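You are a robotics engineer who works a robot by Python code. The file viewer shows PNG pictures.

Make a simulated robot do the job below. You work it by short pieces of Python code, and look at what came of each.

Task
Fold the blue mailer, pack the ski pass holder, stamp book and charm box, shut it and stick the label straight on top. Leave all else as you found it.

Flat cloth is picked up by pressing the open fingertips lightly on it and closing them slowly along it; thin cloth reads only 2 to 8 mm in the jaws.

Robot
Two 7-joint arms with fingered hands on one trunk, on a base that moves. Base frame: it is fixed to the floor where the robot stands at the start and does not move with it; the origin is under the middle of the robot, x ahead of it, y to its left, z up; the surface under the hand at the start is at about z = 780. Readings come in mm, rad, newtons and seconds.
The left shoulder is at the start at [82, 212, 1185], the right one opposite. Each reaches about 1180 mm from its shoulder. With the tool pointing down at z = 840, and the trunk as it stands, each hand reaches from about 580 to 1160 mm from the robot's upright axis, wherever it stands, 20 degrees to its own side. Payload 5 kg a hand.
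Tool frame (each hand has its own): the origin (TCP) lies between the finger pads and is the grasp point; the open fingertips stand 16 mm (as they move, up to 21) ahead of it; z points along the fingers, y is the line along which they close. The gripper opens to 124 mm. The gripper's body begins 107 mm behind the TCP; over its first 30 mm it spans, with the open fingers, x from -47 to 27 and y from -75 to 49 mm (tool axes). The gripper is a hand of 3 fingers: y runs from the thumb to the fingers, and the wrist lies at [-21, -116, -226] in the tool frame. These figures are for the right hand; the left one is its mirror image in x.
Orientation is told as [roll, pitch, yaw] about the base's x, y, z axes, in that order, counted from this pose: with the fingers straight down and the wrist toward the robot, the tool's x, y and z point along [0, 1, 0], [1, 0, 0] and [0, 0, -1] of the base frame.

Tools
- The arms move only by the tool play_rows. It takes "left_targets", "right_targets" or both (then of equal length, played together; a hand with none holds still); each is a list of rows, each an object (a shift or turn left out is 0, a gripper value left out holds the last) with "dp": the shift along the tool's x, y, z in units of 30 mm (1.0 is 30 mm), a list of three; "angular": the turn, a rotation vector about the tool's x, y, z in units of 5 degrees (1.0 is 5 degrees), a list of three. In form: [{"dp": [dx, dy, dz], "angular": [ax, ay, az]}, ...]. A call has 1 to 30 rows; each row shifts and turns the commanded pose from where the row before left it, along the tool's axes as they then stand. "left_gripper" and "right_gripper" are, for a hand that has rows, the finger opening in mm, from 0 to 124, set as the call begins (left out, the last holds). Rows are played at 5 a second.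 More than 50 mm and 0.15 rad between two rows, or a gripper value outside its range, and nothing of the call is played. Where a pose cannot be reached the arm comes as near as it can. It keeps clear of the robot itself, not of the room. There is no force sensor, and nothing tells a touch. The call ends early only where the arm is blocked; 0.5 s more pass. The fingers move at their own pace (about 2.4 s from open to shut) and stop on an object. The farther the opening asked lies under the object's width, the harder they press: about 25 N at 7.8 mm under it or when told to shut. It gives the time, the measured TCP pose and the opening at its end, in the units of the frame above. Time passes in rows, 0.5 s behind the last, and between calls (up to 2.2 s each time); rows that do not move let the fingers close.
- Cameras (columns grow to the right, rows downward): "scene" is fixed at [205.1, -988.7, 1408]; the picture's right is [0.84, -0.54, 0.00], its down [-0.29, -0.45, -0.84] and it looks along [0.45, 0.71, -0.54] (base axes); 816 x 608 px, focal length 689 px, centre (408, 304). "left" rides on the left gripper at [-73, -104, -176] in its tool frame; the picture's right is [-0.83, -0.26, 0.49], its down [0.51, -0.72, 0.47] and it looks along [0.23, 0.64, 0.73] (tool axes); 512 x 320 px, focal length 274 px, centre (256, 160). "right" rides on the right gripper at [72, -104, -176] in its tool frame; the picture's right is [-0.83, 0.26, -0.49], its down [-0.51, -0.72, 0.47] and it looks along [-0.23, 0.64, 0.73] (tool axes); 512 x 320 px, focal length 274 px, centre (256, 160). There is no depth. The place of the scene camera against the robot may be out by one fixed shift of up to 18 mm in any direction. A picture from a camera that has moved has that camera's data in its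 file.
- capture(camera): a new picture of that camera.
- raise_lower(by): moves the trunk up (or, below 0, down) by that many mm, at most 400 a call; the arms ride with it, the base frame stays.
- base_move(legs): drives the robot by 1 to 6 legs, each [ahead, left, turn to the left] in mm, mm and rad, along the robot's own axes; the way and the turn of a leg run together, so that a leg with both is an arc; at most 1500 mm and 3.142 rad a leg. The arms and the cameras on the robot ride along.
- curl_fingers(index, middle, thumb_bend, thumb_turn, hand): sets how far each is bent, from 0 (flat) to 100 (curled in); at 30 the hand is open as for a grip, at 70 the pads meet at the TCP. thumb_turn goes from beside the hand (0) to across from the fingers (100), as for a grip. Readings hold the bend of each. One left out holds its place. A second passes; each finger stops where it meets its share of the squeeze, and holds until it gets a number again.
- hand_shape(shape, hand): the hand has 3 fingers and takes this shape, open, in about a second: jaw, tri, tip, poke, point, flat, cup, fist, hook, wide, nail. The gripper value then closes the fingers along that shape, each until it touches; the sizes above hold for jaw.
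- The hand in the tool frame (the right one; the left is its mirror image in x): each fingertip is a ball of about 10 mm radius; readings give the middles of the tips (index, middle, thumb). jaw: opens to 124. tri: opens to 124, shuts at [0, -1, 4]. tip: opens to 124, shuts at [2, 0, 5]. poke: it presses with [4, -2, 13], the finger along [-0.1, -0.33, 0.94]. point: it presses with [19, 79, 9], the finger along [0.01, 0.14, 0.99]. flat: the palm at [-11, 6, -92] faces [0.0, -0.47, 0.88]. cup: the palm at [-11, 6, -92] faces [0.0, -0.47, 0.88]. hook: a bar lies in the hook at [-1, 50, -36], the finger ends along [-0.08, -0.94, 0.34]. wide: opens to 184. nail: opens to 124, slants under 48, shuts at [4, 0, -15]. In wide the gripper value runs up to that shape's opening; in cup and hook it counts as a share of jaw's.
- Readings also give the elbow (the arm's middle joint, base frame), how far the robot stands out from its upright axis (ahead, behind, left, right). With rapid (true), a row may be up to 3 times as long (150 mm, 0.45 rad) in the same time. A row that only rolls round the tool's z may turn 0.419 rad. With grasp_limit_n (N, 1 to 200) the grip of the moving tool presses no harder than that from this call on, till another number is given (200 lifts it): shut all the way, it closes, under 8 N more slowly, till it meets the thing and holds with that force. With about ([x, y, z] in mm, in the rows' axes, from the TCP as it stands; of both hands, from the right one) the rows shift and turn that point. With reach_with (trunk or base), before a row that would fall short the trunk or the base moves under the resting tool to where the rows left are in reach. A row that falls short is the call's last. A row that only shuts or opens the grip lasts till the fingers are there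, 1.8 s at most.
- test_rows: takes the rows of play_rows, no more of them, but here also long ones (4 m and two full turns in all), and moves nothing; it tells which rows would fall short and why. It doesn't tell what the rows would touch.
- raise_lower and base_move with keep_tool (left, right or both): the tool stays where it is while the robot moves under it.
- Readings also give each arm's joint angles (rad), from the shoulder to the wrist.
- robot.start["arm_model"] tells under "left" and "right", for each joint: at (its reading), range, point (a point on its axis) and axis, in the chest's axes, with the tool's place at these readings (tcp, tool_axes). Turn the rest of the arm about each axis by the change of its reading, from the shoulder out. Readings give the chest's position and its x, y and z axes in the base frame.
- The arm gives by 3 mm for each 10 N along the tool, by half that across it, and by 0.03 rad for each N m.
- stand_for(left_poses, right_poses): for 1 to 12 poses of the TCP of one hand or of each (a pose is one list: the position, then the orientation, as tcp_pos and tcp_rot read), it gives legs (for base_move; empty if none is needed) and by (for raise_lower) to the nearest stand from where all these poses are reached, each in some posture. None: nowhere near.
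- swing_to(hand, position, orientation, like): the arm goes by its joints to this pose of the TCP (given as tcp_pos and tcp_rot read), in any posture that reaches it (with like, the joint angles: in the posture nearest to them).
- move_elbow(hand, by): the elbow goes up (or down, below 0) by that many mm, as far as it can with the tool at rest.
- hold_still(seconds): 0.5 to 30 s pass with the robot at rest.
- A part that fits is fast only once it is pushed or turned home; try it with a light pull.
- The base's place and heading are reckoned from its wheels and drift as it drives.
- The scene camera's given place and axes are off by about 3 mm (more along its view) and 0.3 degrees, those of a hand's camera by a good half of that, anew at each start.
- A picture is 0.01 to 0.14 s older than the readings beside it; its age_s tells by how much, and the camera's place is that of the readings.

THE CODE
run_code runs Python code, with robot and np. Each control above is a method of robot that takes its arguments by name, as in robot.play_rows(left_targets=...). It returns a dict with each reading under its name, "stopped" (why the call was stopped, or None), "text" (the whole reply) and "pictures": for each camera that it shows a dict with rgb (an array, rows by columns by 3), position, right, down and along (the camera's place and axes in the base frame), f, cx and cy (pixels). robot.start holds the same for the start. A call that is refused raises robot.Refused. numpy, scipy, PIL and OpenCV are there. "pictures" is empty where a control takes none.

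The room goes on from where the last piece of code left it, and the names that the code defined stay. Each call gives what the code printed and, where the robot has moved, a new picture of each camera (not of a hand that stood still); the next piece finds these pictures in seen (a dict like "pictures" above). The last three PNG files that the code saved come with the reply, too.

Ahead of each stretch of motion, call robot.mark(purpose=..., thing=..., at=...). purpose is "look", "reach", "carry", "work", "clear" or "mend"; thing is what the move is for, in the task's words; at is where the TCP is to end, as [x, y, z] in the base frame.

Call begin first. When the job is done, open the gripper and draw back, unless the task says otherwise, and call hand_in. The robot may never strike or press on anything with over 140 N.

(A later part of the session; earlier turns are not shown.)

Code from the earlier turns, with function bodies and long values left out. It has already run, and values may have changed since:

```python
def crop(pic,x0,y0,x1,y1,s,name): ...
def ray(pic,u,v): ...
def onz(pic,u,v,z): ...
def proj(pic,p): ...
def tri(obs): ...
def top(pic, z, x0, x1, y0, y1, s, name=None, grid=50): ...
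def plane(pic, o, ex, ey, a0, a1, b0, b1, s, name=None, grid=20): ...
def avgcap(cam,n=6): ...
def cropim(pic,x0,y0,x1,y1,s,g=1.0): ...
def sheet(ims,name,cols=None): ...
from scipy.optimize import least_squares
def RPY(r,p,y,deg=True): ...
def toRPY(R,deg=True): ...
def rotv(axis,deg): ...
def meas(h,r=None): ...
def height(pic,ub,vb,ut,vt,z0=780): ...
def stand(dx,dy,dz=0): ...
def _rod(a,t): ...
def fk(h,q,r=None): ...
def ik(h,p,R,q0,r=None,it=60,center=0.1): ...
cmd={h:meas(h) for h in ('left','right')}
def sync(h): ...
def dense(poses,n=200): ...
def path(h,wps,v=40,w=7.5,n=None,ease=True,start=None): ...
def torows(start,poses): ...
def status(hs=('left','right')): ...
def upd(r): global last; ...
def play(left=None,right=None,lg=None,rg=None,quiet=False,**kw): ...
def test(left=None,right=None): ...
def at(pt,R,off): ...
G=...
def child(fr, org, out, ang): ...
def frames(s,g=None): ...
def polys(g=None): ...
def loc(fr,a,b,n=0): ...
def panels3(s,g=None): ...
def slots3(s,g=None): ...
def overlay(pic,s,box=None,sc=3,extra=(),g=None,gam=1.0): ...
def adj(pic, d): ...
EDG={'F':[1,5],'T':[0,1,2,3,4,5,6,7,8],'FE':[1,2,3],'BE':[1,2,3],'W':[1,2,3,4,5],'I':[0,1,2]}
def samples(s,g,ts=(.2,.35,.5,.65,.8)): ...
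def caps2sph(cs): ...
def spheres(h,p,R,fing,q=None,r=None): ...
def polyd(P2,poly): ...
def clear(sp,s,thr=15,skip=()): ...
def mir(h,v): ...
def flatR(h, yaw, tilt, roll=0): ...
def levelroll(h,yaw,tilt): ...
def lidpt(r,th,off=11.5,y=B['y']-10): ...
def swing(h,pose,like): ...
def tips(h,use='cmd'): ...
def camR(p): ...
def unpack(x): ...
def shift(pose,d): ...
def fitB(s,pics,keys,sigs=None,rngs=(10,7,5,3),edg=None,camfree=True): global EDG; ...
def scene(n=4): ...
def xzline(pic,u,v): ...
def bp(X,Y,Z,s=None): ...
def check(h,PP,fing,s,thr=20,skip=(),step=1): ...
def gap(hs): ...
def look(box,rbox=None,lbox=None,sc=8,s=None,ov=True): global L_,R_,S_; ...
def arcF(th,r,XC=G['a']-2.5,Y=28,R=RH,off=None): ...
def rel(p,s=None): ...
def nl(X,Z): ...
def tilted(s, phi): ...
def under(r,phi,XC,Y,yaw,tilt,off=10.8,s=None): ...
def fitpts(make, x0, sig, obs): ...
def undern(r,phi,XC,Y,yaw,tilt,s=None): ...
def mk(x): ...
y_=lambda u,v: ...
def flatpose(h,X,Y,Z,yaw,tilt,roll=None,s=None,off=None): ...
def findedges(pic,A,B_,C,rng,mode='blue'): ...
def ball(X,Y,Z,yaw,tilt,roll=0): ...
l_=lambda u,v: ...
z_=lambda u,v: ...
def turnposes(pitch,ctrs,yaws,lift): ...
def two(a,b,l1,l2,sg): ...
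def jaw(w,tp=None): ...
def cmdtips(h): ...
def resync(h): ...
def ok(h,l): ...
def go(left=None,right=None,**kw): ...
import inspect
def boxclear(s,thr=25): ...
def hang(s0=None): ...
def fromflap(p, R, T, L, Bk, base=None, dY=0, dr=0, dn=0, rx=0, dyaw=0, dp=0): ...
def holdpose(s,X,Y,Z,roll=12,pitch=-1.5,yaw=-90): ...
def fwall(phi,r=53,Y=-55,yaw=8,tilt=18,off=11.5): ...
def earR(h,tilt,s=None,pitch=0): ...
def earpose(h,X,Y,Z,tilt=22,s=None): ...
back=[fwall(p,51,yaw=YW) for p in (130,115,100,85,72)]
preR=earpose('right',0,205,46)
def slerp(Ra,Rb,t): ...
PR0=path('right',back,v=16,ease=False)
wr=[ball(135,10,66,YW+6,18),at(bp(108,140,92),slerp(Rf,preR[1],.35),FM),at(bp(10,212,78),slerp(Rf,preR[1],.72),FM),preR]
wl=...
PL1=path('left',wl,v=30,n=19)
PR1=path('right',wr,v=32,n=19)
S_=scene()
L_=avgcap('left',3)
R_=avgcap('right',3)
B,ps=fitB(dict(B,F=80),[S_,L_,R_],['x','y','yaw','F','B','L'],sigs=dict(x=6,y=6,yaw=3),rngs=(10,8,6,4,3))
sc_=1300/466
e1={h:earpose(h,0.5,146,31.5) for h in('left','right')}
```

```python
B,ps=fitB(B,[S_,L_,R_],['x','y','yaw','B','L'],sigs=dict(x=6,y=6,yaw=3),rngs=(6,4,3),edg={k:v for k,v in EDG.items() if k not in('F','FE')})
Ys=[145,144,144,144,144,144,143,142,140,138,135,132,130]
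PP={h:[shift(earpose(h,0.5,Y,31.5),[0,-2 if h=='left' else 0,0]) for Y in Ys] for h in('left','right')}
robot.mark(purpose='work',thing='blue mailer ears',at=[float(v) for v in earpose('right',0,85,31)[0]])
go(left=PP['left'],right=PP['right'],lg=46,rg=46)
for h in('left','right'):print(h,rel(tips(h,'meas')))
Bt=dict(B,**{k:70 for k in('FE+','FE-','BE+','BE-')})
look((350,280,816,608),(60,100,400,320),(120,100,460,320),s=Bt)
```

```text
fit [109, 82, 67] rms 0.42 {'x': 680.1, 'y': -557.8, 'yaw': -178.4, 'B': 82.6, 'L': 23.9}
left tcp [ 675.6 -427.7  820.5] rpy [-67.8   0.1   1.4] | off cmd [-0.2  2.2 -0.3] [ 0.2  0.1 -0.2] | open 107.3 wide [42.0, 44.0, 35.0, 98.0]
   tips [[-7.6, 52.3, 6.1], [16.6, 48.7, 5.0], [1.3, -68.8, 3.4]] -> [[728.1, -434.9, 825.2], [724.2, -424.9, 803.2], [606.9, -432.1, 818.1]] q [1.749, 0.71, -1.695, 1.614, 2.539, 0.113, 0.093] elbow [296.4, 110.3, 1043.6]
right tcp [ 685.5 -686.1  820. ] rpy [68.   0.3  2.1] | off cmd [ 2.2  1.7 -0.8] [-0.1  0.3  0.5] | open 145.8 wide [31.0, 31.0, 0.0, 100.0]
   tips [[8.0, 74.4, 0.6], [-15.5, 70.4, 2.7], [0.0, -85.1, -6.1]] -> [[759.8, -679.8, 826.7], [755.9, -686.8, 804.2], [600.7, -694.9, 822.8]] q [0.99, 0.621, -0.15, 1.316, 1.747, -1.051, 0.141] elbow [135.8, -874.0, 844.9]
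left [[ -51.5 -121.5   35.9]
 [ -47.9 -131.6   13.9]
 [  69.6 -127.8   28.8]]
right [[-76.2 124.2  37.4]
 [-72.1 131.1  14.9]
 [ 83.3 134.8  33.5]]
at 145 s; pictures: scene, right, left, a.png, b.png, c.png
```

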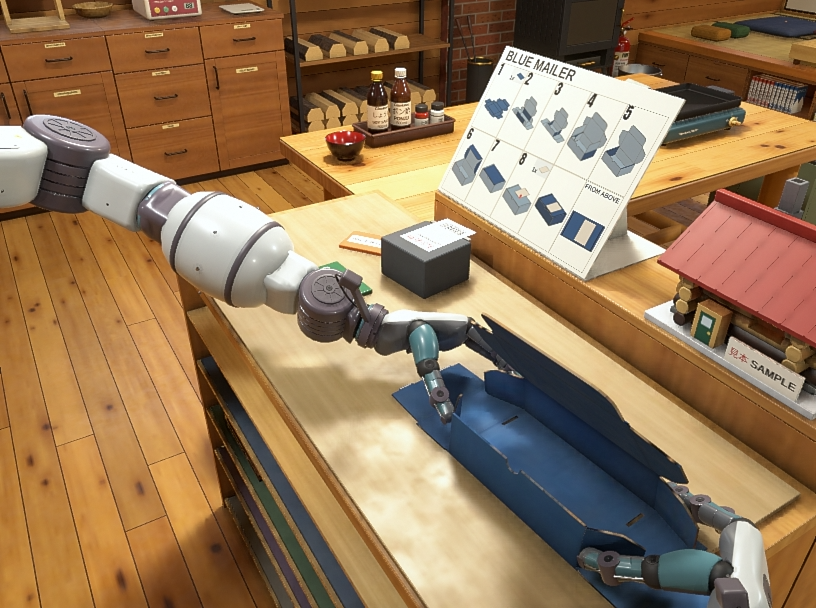

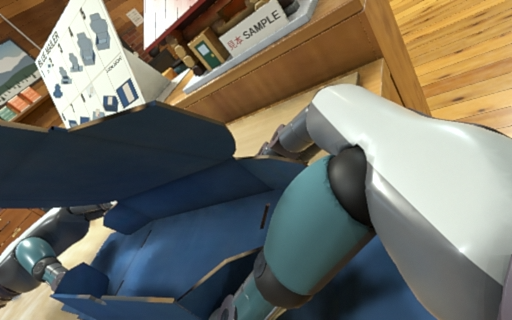

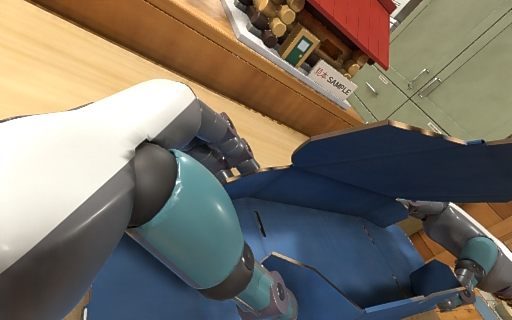

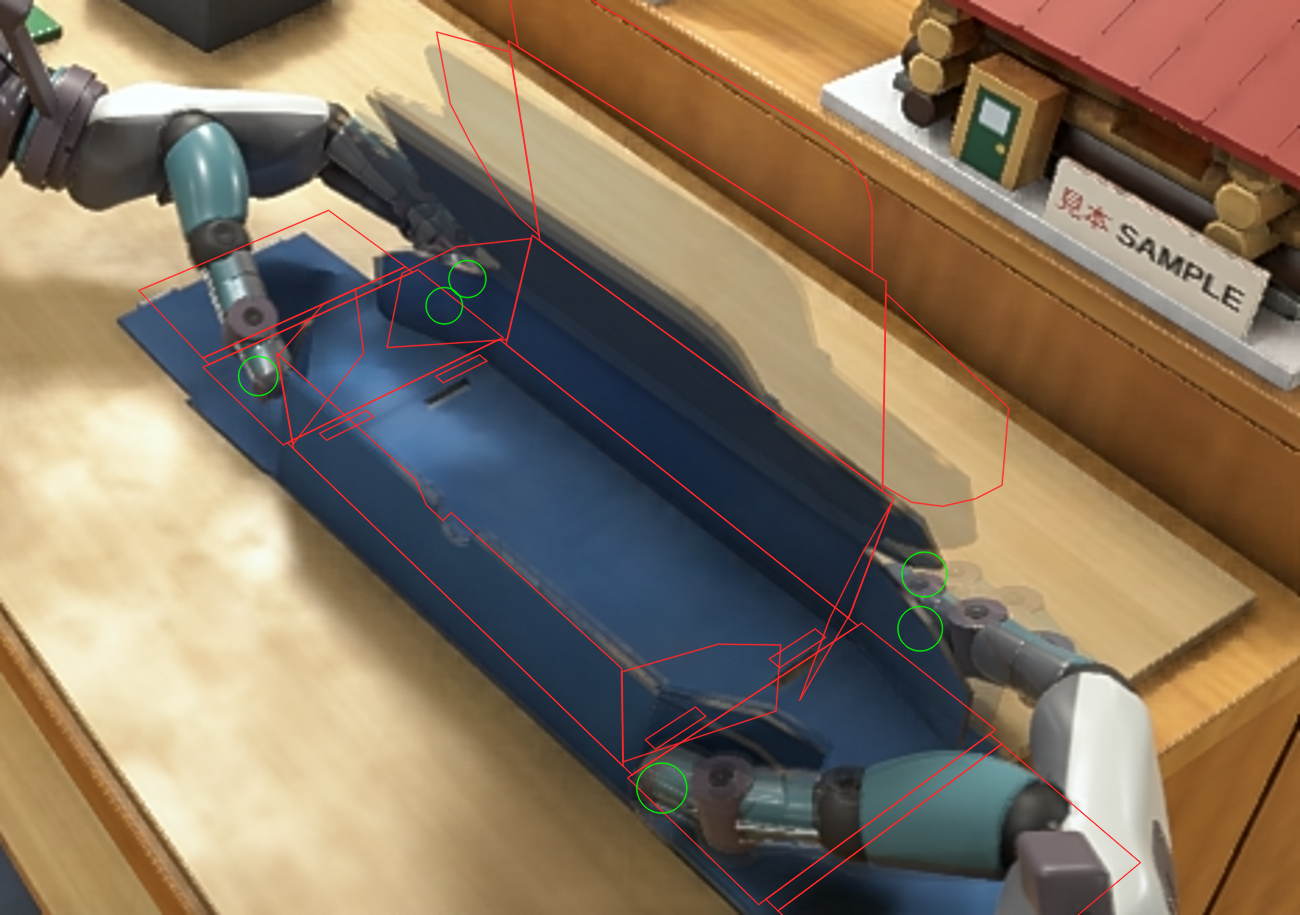

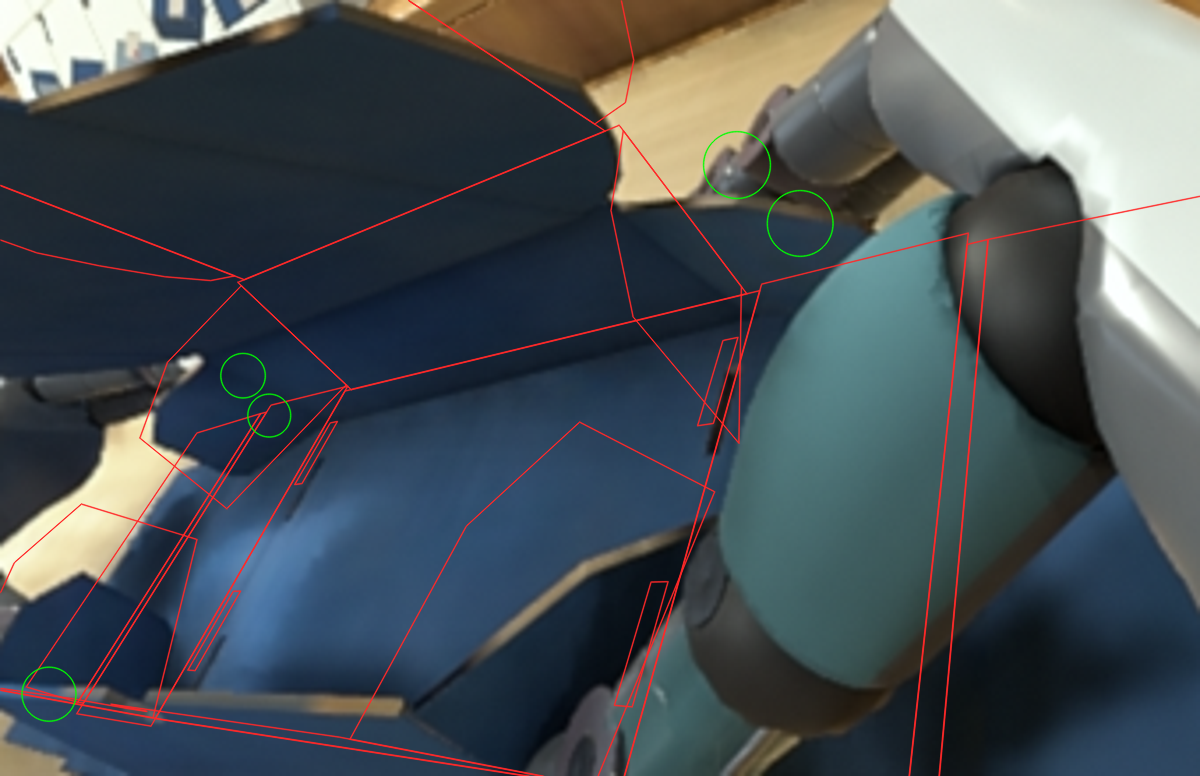

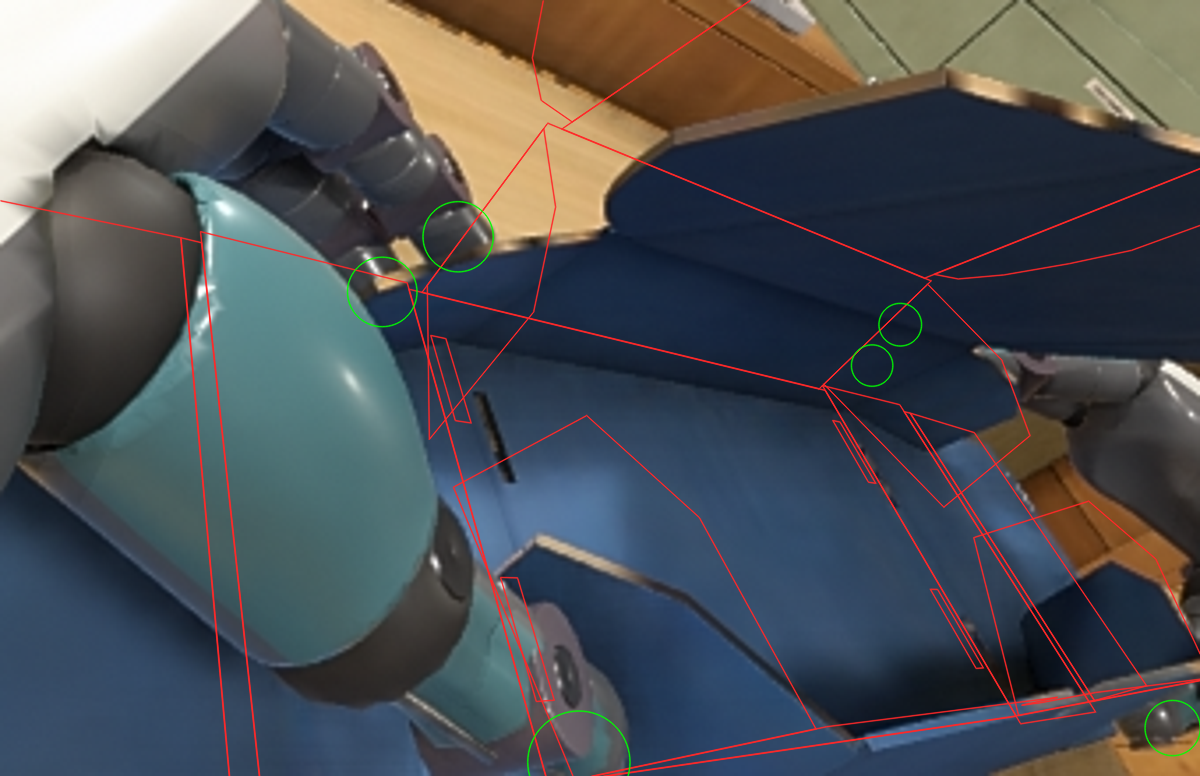

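```python
r=upd(robot.capture(camera='scene'));status()
for h in('left','right'):print(h,rel(tips(h,'meas')))
look((350,280,816,608),(0,60,400,320),(120,60,512,320),ov=False)
```

```text
left tcp [ 675.6 -427.7  820.5] rpy [-67.8   0.1   1.4] | off cmd [-0.2  2.2 -0.3] [ 0.2  0.1 -0.2] | open 107.3 wide [42.0, 44.0, 35.0, 98.0]
   tips [[-7.6, 52.3, 6.1], [16.6, 48.7, 5.0], [1.3, -68.8, 3.4]] -> [[728.1, -434.9, 825.2], [724.2, -424.9, 803.2], [606.9, -432.1, 818.1]] q [1.749, 0.71, -1.695, 1.614, 2.539, 0.113, 0.093] elbow [296.4, 110.3, 1043.6]
right tcp [ 685.5 -686.1  820. ] rpy [68.   0.3  2.1] | off cmd [ 2.2  1.7 -0.8] [-0.1  0.3  0.5] | open 145.8 wide [31.0, 31.0, 0.0, 100.0]
   tips [[8.0, 74.4, 0.6], [-15.5, 70.4, 2.7], [0.0, -85.1, -6.1]] -> [[759.8, -679.8, 826.7], [755.9, -686.8, 804.2], [600.7, -694.9, 822.8]] q [0.99, 0.621, -0.15, 1.316, 1.747, -1.051, 0.141] elbow [135.8, -874.0, 844.9]
left [[ -51.5 -121.5   35.9]
 [ -47.9 -131.6   13.9]
 [  69.6 -127.8   28.8]]
right [[-76.2 124.2  37.4]
 [-72.1 131.1  14.9]
 [ 83.3 134.8  33.5]]
at 145 s; pictures: a.png, b.png, c.png
```

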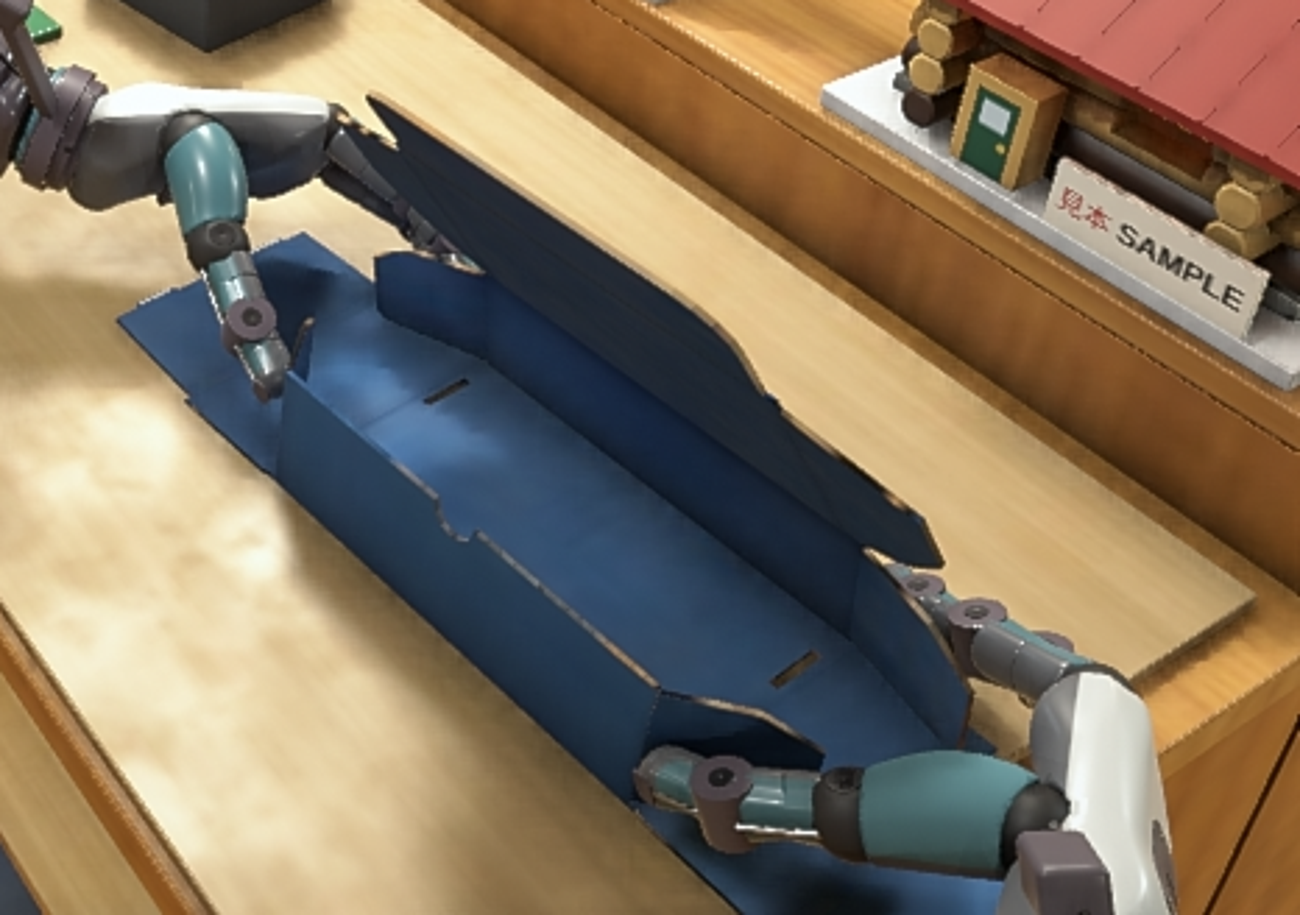

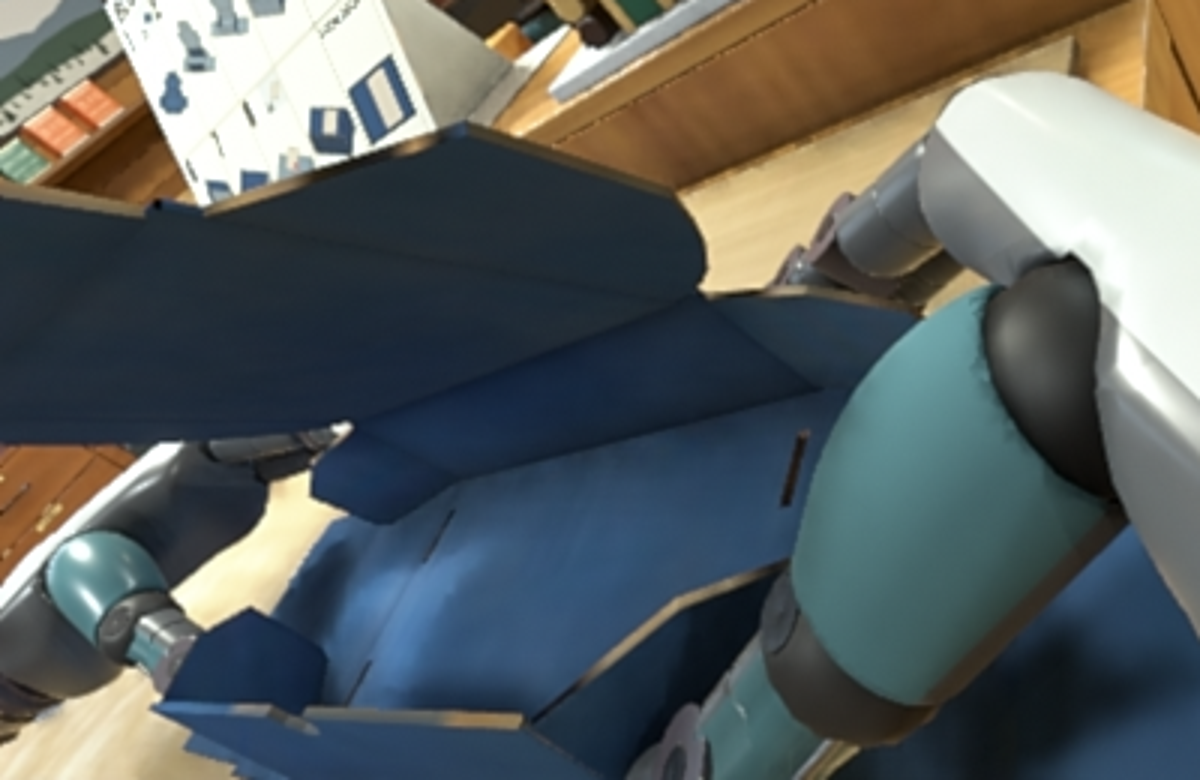

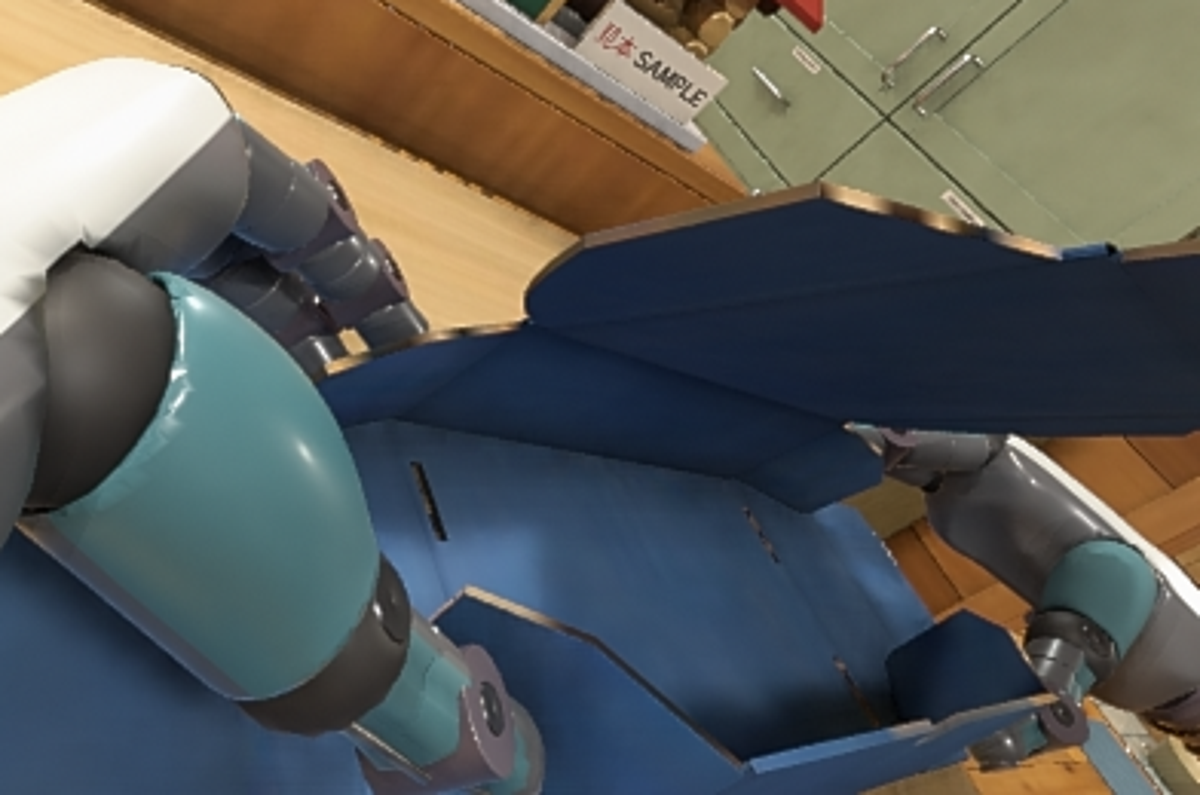

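```python
def P3(s,k,a,b,n=0): return loc(frames(s)[k],a,b,n)
def cfit(s,obs,sig):
    # obs: (pic,box0,scale,[(panel,a,b,u,v),...])
    keys=list(sig);x0=np.array([s[k] for k in keys],float);sg=np.array([sig[k] for k in keys],float)
    def f(x):
        t=dict(s);t.update(zip(keys,x));F=frames(t);r=[]
        for pic,b0,sc,pts in obs:
            for k,a,b,u,v in pts: r+=list((proj(pic,loc(F[k],a,b,-.7))-(np.array([u,v])/sc+b0))/.8)
        return np.r_[r,(x-x0)/sg]
    so=least_squares(f,x0,loss='soft_l1');t=dict(s);t.update(zip(keys,so.x))
    e=np.hypot(*(so.fun[:-len(keys)].reshape(-1,2).T))*.8
    print({k:round(float(t[k]),1) for k in keys},'err',e.round(1));return t
g=G;hf,bw,el,e3,e2,e2l,e0,hb=[g[k] for k in('hf','bw','el','e3','e2','e2l','e0','hb')]
obs=[(S_,(350,280),1300/466,[('F',hf,-bw-1.5,288,370),('F',hf,bw+1.5,660,688),('FE+',el,e3,823,748),('FE+',e2l,e2,755,708),('FE-',el,e3,312,320),('BE-',el,e3,376,258),('BE-',el,e0,378,310),('BE+',el,e3,972,690),('B',hb,bw+1.5,865,550),('I-',g['hi'],g['si1'],118,320),('I-',g['hi'],-g['si1'],305,233),('base',-21.5,-103,425,403),('base',-49.5,-103,468,380),('base',-21.5,103,773,686),('base',-49.5,103,818,653),('L',g['ld'],99,777,402),('W+',g['wl'],g['w2'],922,515),('W+',g['wl'],g['w1'],942,563)]),
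(R_,(0,60),3,[('FE+',e2l,e2,678,600),('FE+',0,g['e1'],530,724),('FE-',el,e3,250,610),('BE-',el,e3,312,497),('BE-',el,e0,388,523),('W+',g['wl'],g['w2'],468,124),('W+',g['wl'],g['w1'],678,195),('B',hb,bw+1.5,705,293),('L',g['ld'],99,175,207)]),
(L_,(120,60),1200/392,[('FE-',el,e3,468,590),('FE-',e2l,e2,595,638),('FE+',el,e3,968,610),('BE+',el,e0,810,513),('BE+',el,e3,882,480),('W-',g['wl'],g['w2'],820,186),('W-',g['wl'],g['w1'],580,238),('B',hb,-bw-1.5,528,320)])]
sig={'x':20,'y':20,'z':6,'yaw':8,'rx':4,'ry':6,'F':30,'B':30,'L':20,'FE+':60,'FE-':60,'BE+':60,'BE-':60}
Bt=cfit(dict(B,F=95,B=100,**{k:30 for k in('FE+','FE-','BE+','BE-')}),obs,sig)
overlay(S_,Bt,(350,280,816,608),2.79).save('a.png')
print(r.keys())
```

```text
{'x': 668.0, 'y': -566.7, 'z': 787.2, 'yaw': -176.3, 'rx': -0.2, 'ry': 0.1, 'F': 91.6, 'B': 99.9, 'L': 24.4, 'FE+': 43.8, 'FE-': 50.0, 'BE+': 12.7, 'BE-': 15.8} err [1.1 1.3 0.8 2.2 2.4 2.5 1.4 1.5 1.8 0.6 0.3 0.8 0.7 1.8 1.9 1.4 2.8 1.7 0.8 2.3 3.6 2.3 0.7 1.9 3.  1.7 7.1 3.  0.6 2.2 3.3 0.8 2.4 1.5 1.8]
dict_keys(['stopped', 'text', 'taken', 'pictures'])
at 145 s; pictures: a.png
```

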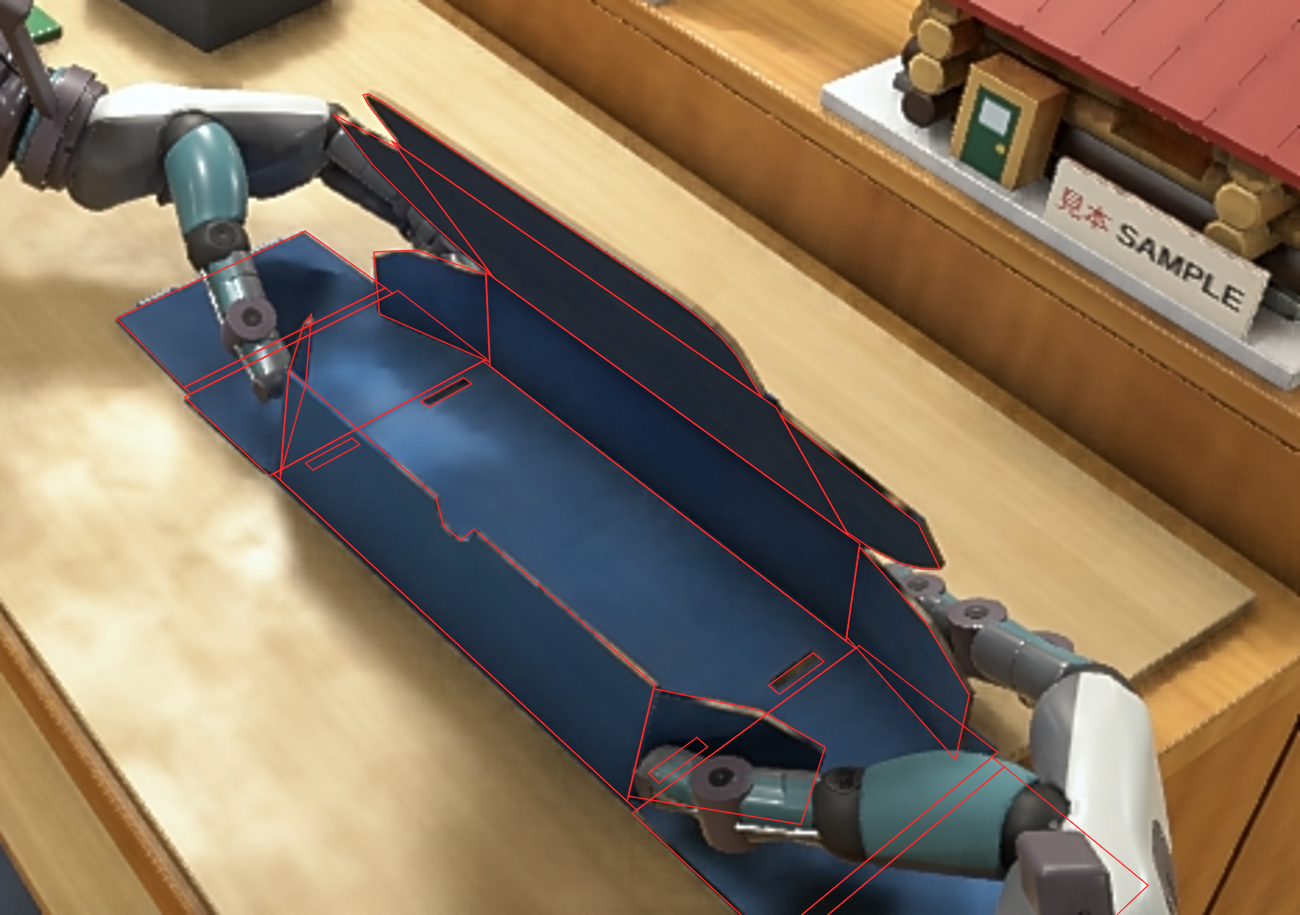

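```python
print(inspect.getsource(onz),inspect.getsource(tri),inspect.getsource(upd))
Bt['z']=789.3
def S2(u,v,b0=(350,280),sc=1300/466):return np.array([u,v])/sc+b0
for nm,uv,z in (('Rthumb',(665,775),819),('Lthumb',(268,375),817),('Rthumb IP',(722,800),826),('Rindex DIP',(922,598),835)):
    print(nm,rel(onz(S_,*S2(*uv),z) if onz.__code__.co_argcount==4 else onz(S_,S2(*uv),z),Bt))
for h in('left','right'):print(h,rel(meas(h)[0],Bt),rel(tips(h,'meas'),Bt))
```

```text
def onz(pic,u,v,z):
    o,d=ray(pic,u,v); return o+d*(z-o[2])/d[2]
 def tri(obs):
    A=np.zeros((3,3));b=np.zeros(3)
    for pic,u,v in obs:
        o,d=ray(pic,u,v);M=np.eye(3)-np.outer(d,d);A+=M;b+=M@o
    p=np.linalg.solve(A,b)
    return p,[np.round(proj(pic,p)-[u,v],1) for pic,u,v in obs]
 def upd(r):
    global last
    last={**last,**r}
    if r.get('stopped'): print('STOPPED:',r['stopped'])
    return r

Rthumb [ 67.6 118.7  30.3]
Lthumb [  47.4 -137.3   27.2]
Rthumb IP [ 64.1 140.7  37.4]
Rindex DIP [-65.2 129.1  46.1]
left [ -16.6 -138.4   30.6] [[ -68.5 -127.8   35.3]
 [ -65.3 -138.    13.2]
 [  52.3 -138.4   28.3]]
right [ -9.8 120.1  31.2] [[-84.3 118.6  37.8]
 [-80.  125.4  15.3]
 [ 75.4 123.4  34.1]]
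at 145 s; pictures: none, as the robot has not moved
```

```python
robot.mark(purpose='mend',thing='blue mailer ears',at=[float(v) for v in cmd['left'][0]])
upd(robot.curl_fingers(hand='left',index=24));status()
for h in('left','right'):print(h,rel(meas(h)[0],Bt),rel(tips(h,'meas'),Bt))
look((350,280,816,608),(0,60,400,320),(120,60,512,320),s=Bt)
```

```text
left tcp [ 675.9 -427.2  820.5] rpy [-67.9   0.    1.5] | off cmd [ 0.1  2.7 -0.3] [ 0.1  0.  -0.1] | open 113.8 fingers [34.0, 47.0, 35.0, 99.0]
   tips [[-9.0, 67.1, 4.0], [16.3, 45.1, 4.6], [1.1, -60.3, 5.3]] -> [[743.2, -432.5, 827.3], [720.9, -424.2, 803.7], [615.7, -433.3, 817.5]] q [1.751, 0.71, -1.696, 1.616, 2.541, 0.115, 0.093] elbow [296.4, 110.3, 1043.6]
right tcp [ 685.8 -686.6  820. ] rpy [68.   0.3  2.1] | off cmd [ 2.5  1.2 -0.8] [-0.1  0.3  0.5] | open 122.9 wide [35.0, 38.0, 38.0, 98.0]
   tips [[8.1, 59.9, 7.6], [-16.5, 58.8, 5.6], [0.0, -77.2, -1.2]] -> [[745.3, -674.3, 824.3], [744.5, -685.4, 802.3], [608.7, -690.6, 820.9]] q [0.991, 0.621, -0.15, 1.314, 1.747, -1.052, 0.141] elbow [135.2, -877.9, 845.6]
left [ -16.9 -138.9   30.6] [[ -83.7 -129.2   37.4]
 [ -62.  -138.9   13.7]
 [  43.5 -136.7   27.7]]
right [-10.1 120.6  31.2] [[-70.3 112.2  35.3]
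 [-68.7 123.3  13.3]
 [ 67.1 119.6  32.2]]
at 146 s; pictures: scene, left, a.png, b.png, c.png
```

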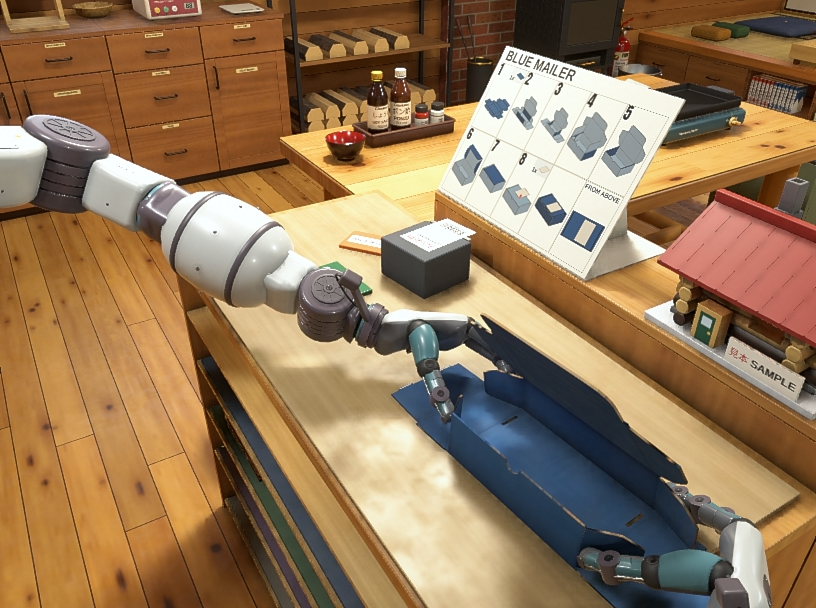

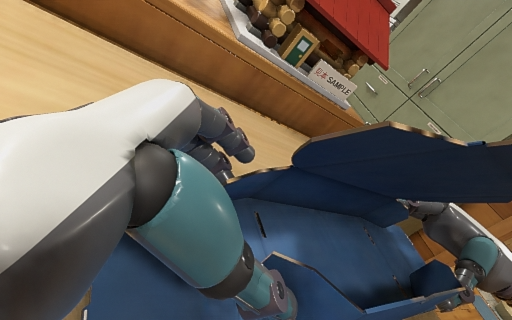

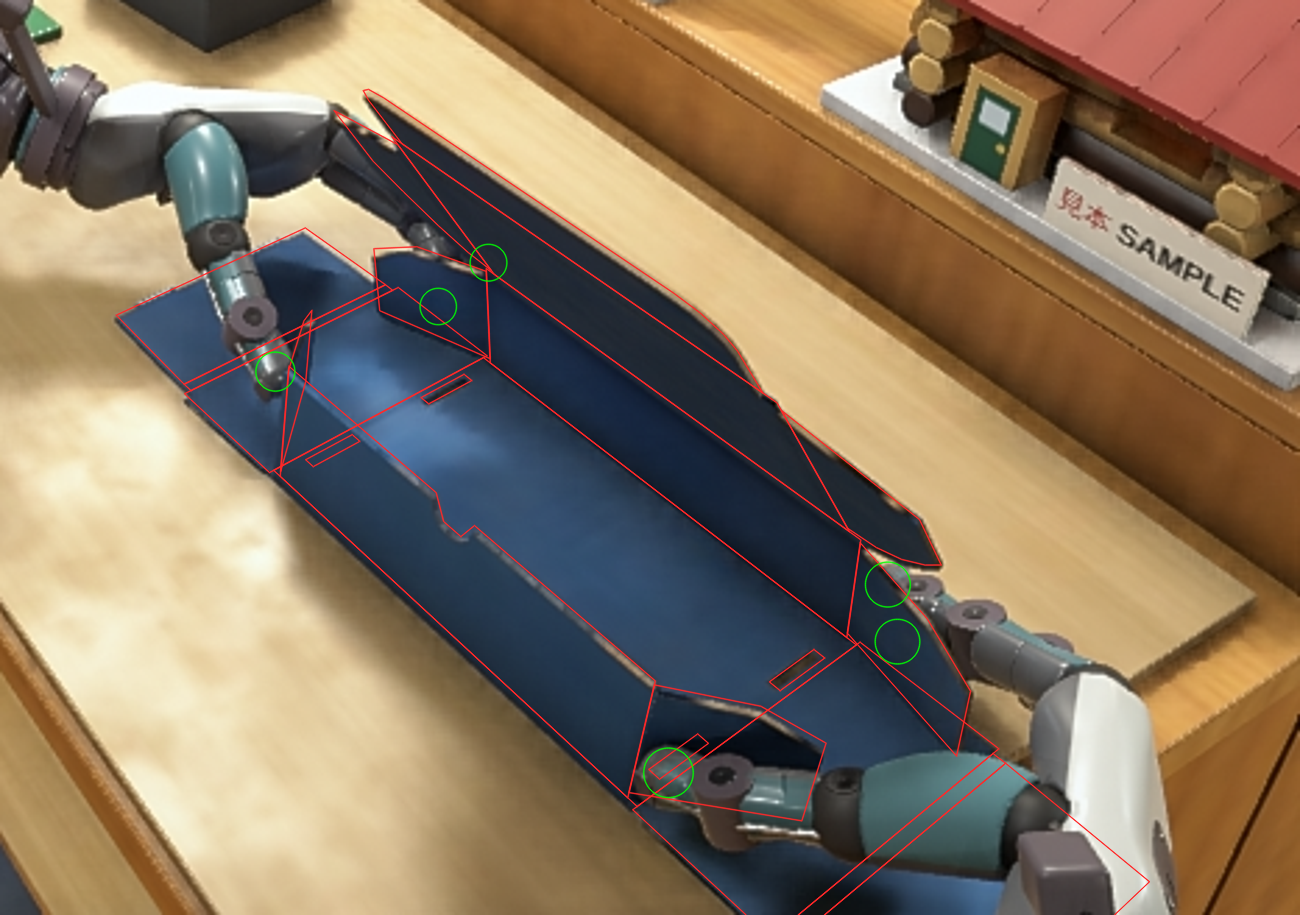

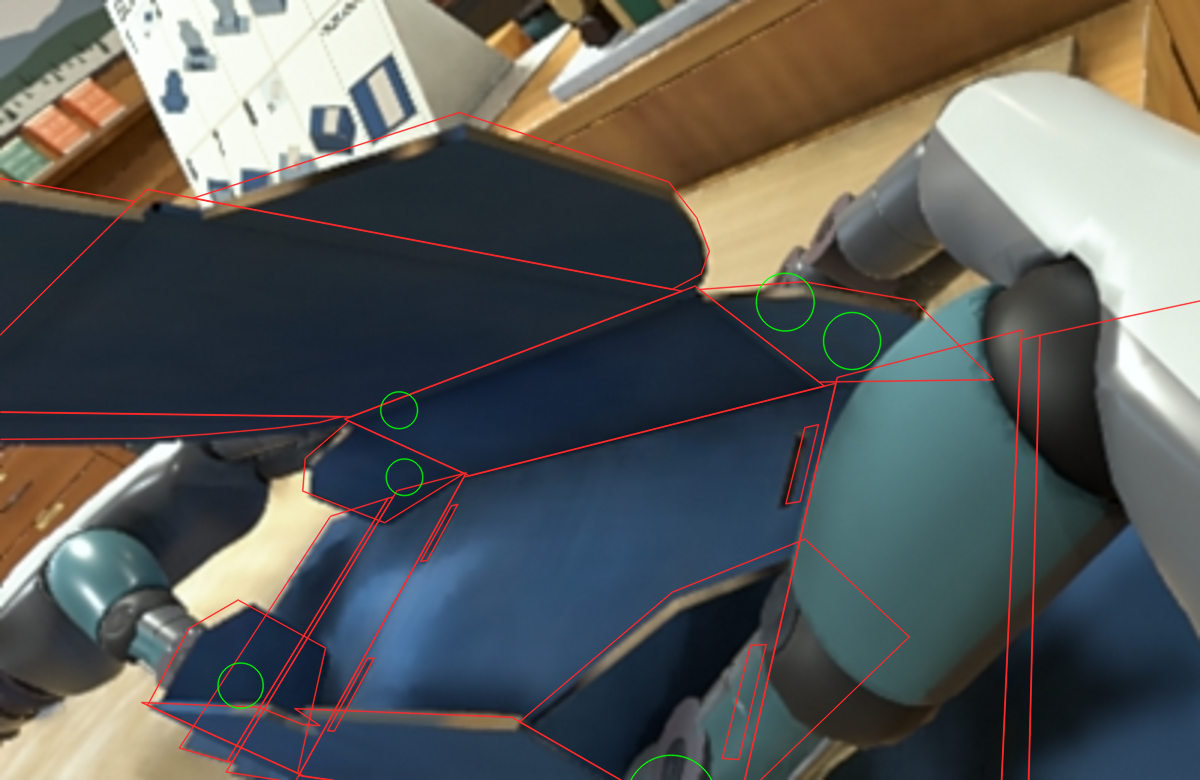

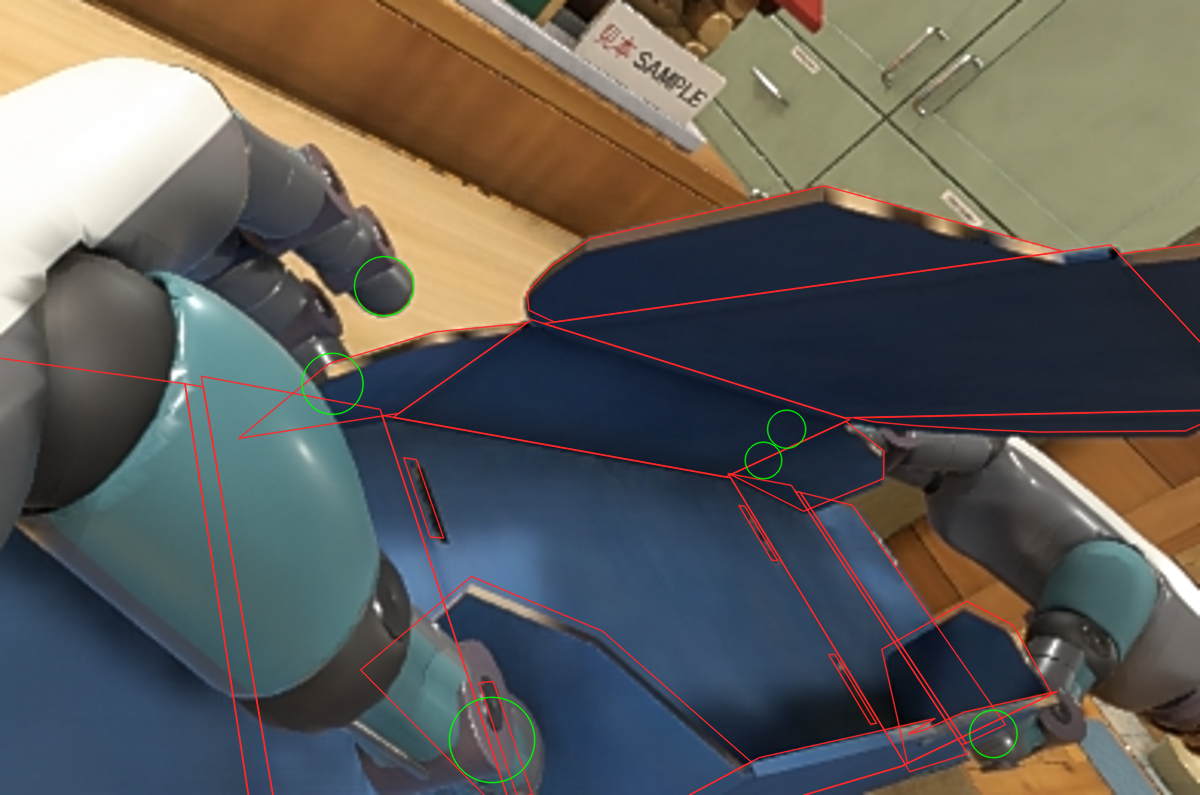

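```python
tgt=earpose('right',-2,151,30,s=Bt);c=cmd['right']
P=[c,c]+path('right',[tgt],n=4)
go(right=P,rg=158,grasp_limit_n=40)
S_=scene();L_=avgcap('left',3);R_=avgcap('right',3)
E2={k:v for k,v in EDG.items() if k not in('F','FE','BE')}
Bt,ps=fitB(dict(Bt,B=92),[S_,L_,R_],['x','y','yaw','B','L'],sigs=dict(x=6,y=6,yaw=3,L=4),rngs=(14,10,6,4,3),edg=E2)
for h in('left','right'):print(h,rel(meas(h)[0],Bt),rel(tips(h,'meas'),Bt))
look((350,280,816,608),(0,60,400,320),(120,60,512,320),s=Bt)
```

```text
right tcp [ 680.5 -716.4  817.5] rpy [68.1  0.2  3.8] | off cmd [ 0.8  1.  -1.2] [0.1 0.2 0.1] | open 157.8 wide [23.0, 23.0, 0.0, 100.0]
   tips [[8.6, 87.6, -6.8], [-16.4, 89.6, -5.4], [1.1, -89.8, -8.3]] -> [[768.2, -713.6, 827.7], [770.6, -721.5, 803.9], [591.4, -729.7, 822.0]] q [1.014, 0.642, -0.147, 1.241, 1.805, -1.114, 0.068] elbow [140.6, -883.9, 857.6]
fit [74, 53, 32] rms 0.38 {'x': 666.4, 'y': -572.5, 'yaw': -174.3, 'B': 91.1, 'L': 23.7}
left [ -23.7 -143.4   30.6] [[ -95.4 -131.6   37.7]
 [ -67.3 -141.4   13.9]
 [  36.7 -143.3   27.7]]
right [  0.2 144.5  28.8] [[-87.4 150.4  38.8]
 [-89.  158.6  15.1]
 [ 90.1 148.9  33.4]]
at 149 s; pictures: scene, right, left, a.png, b.png, c.png
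```

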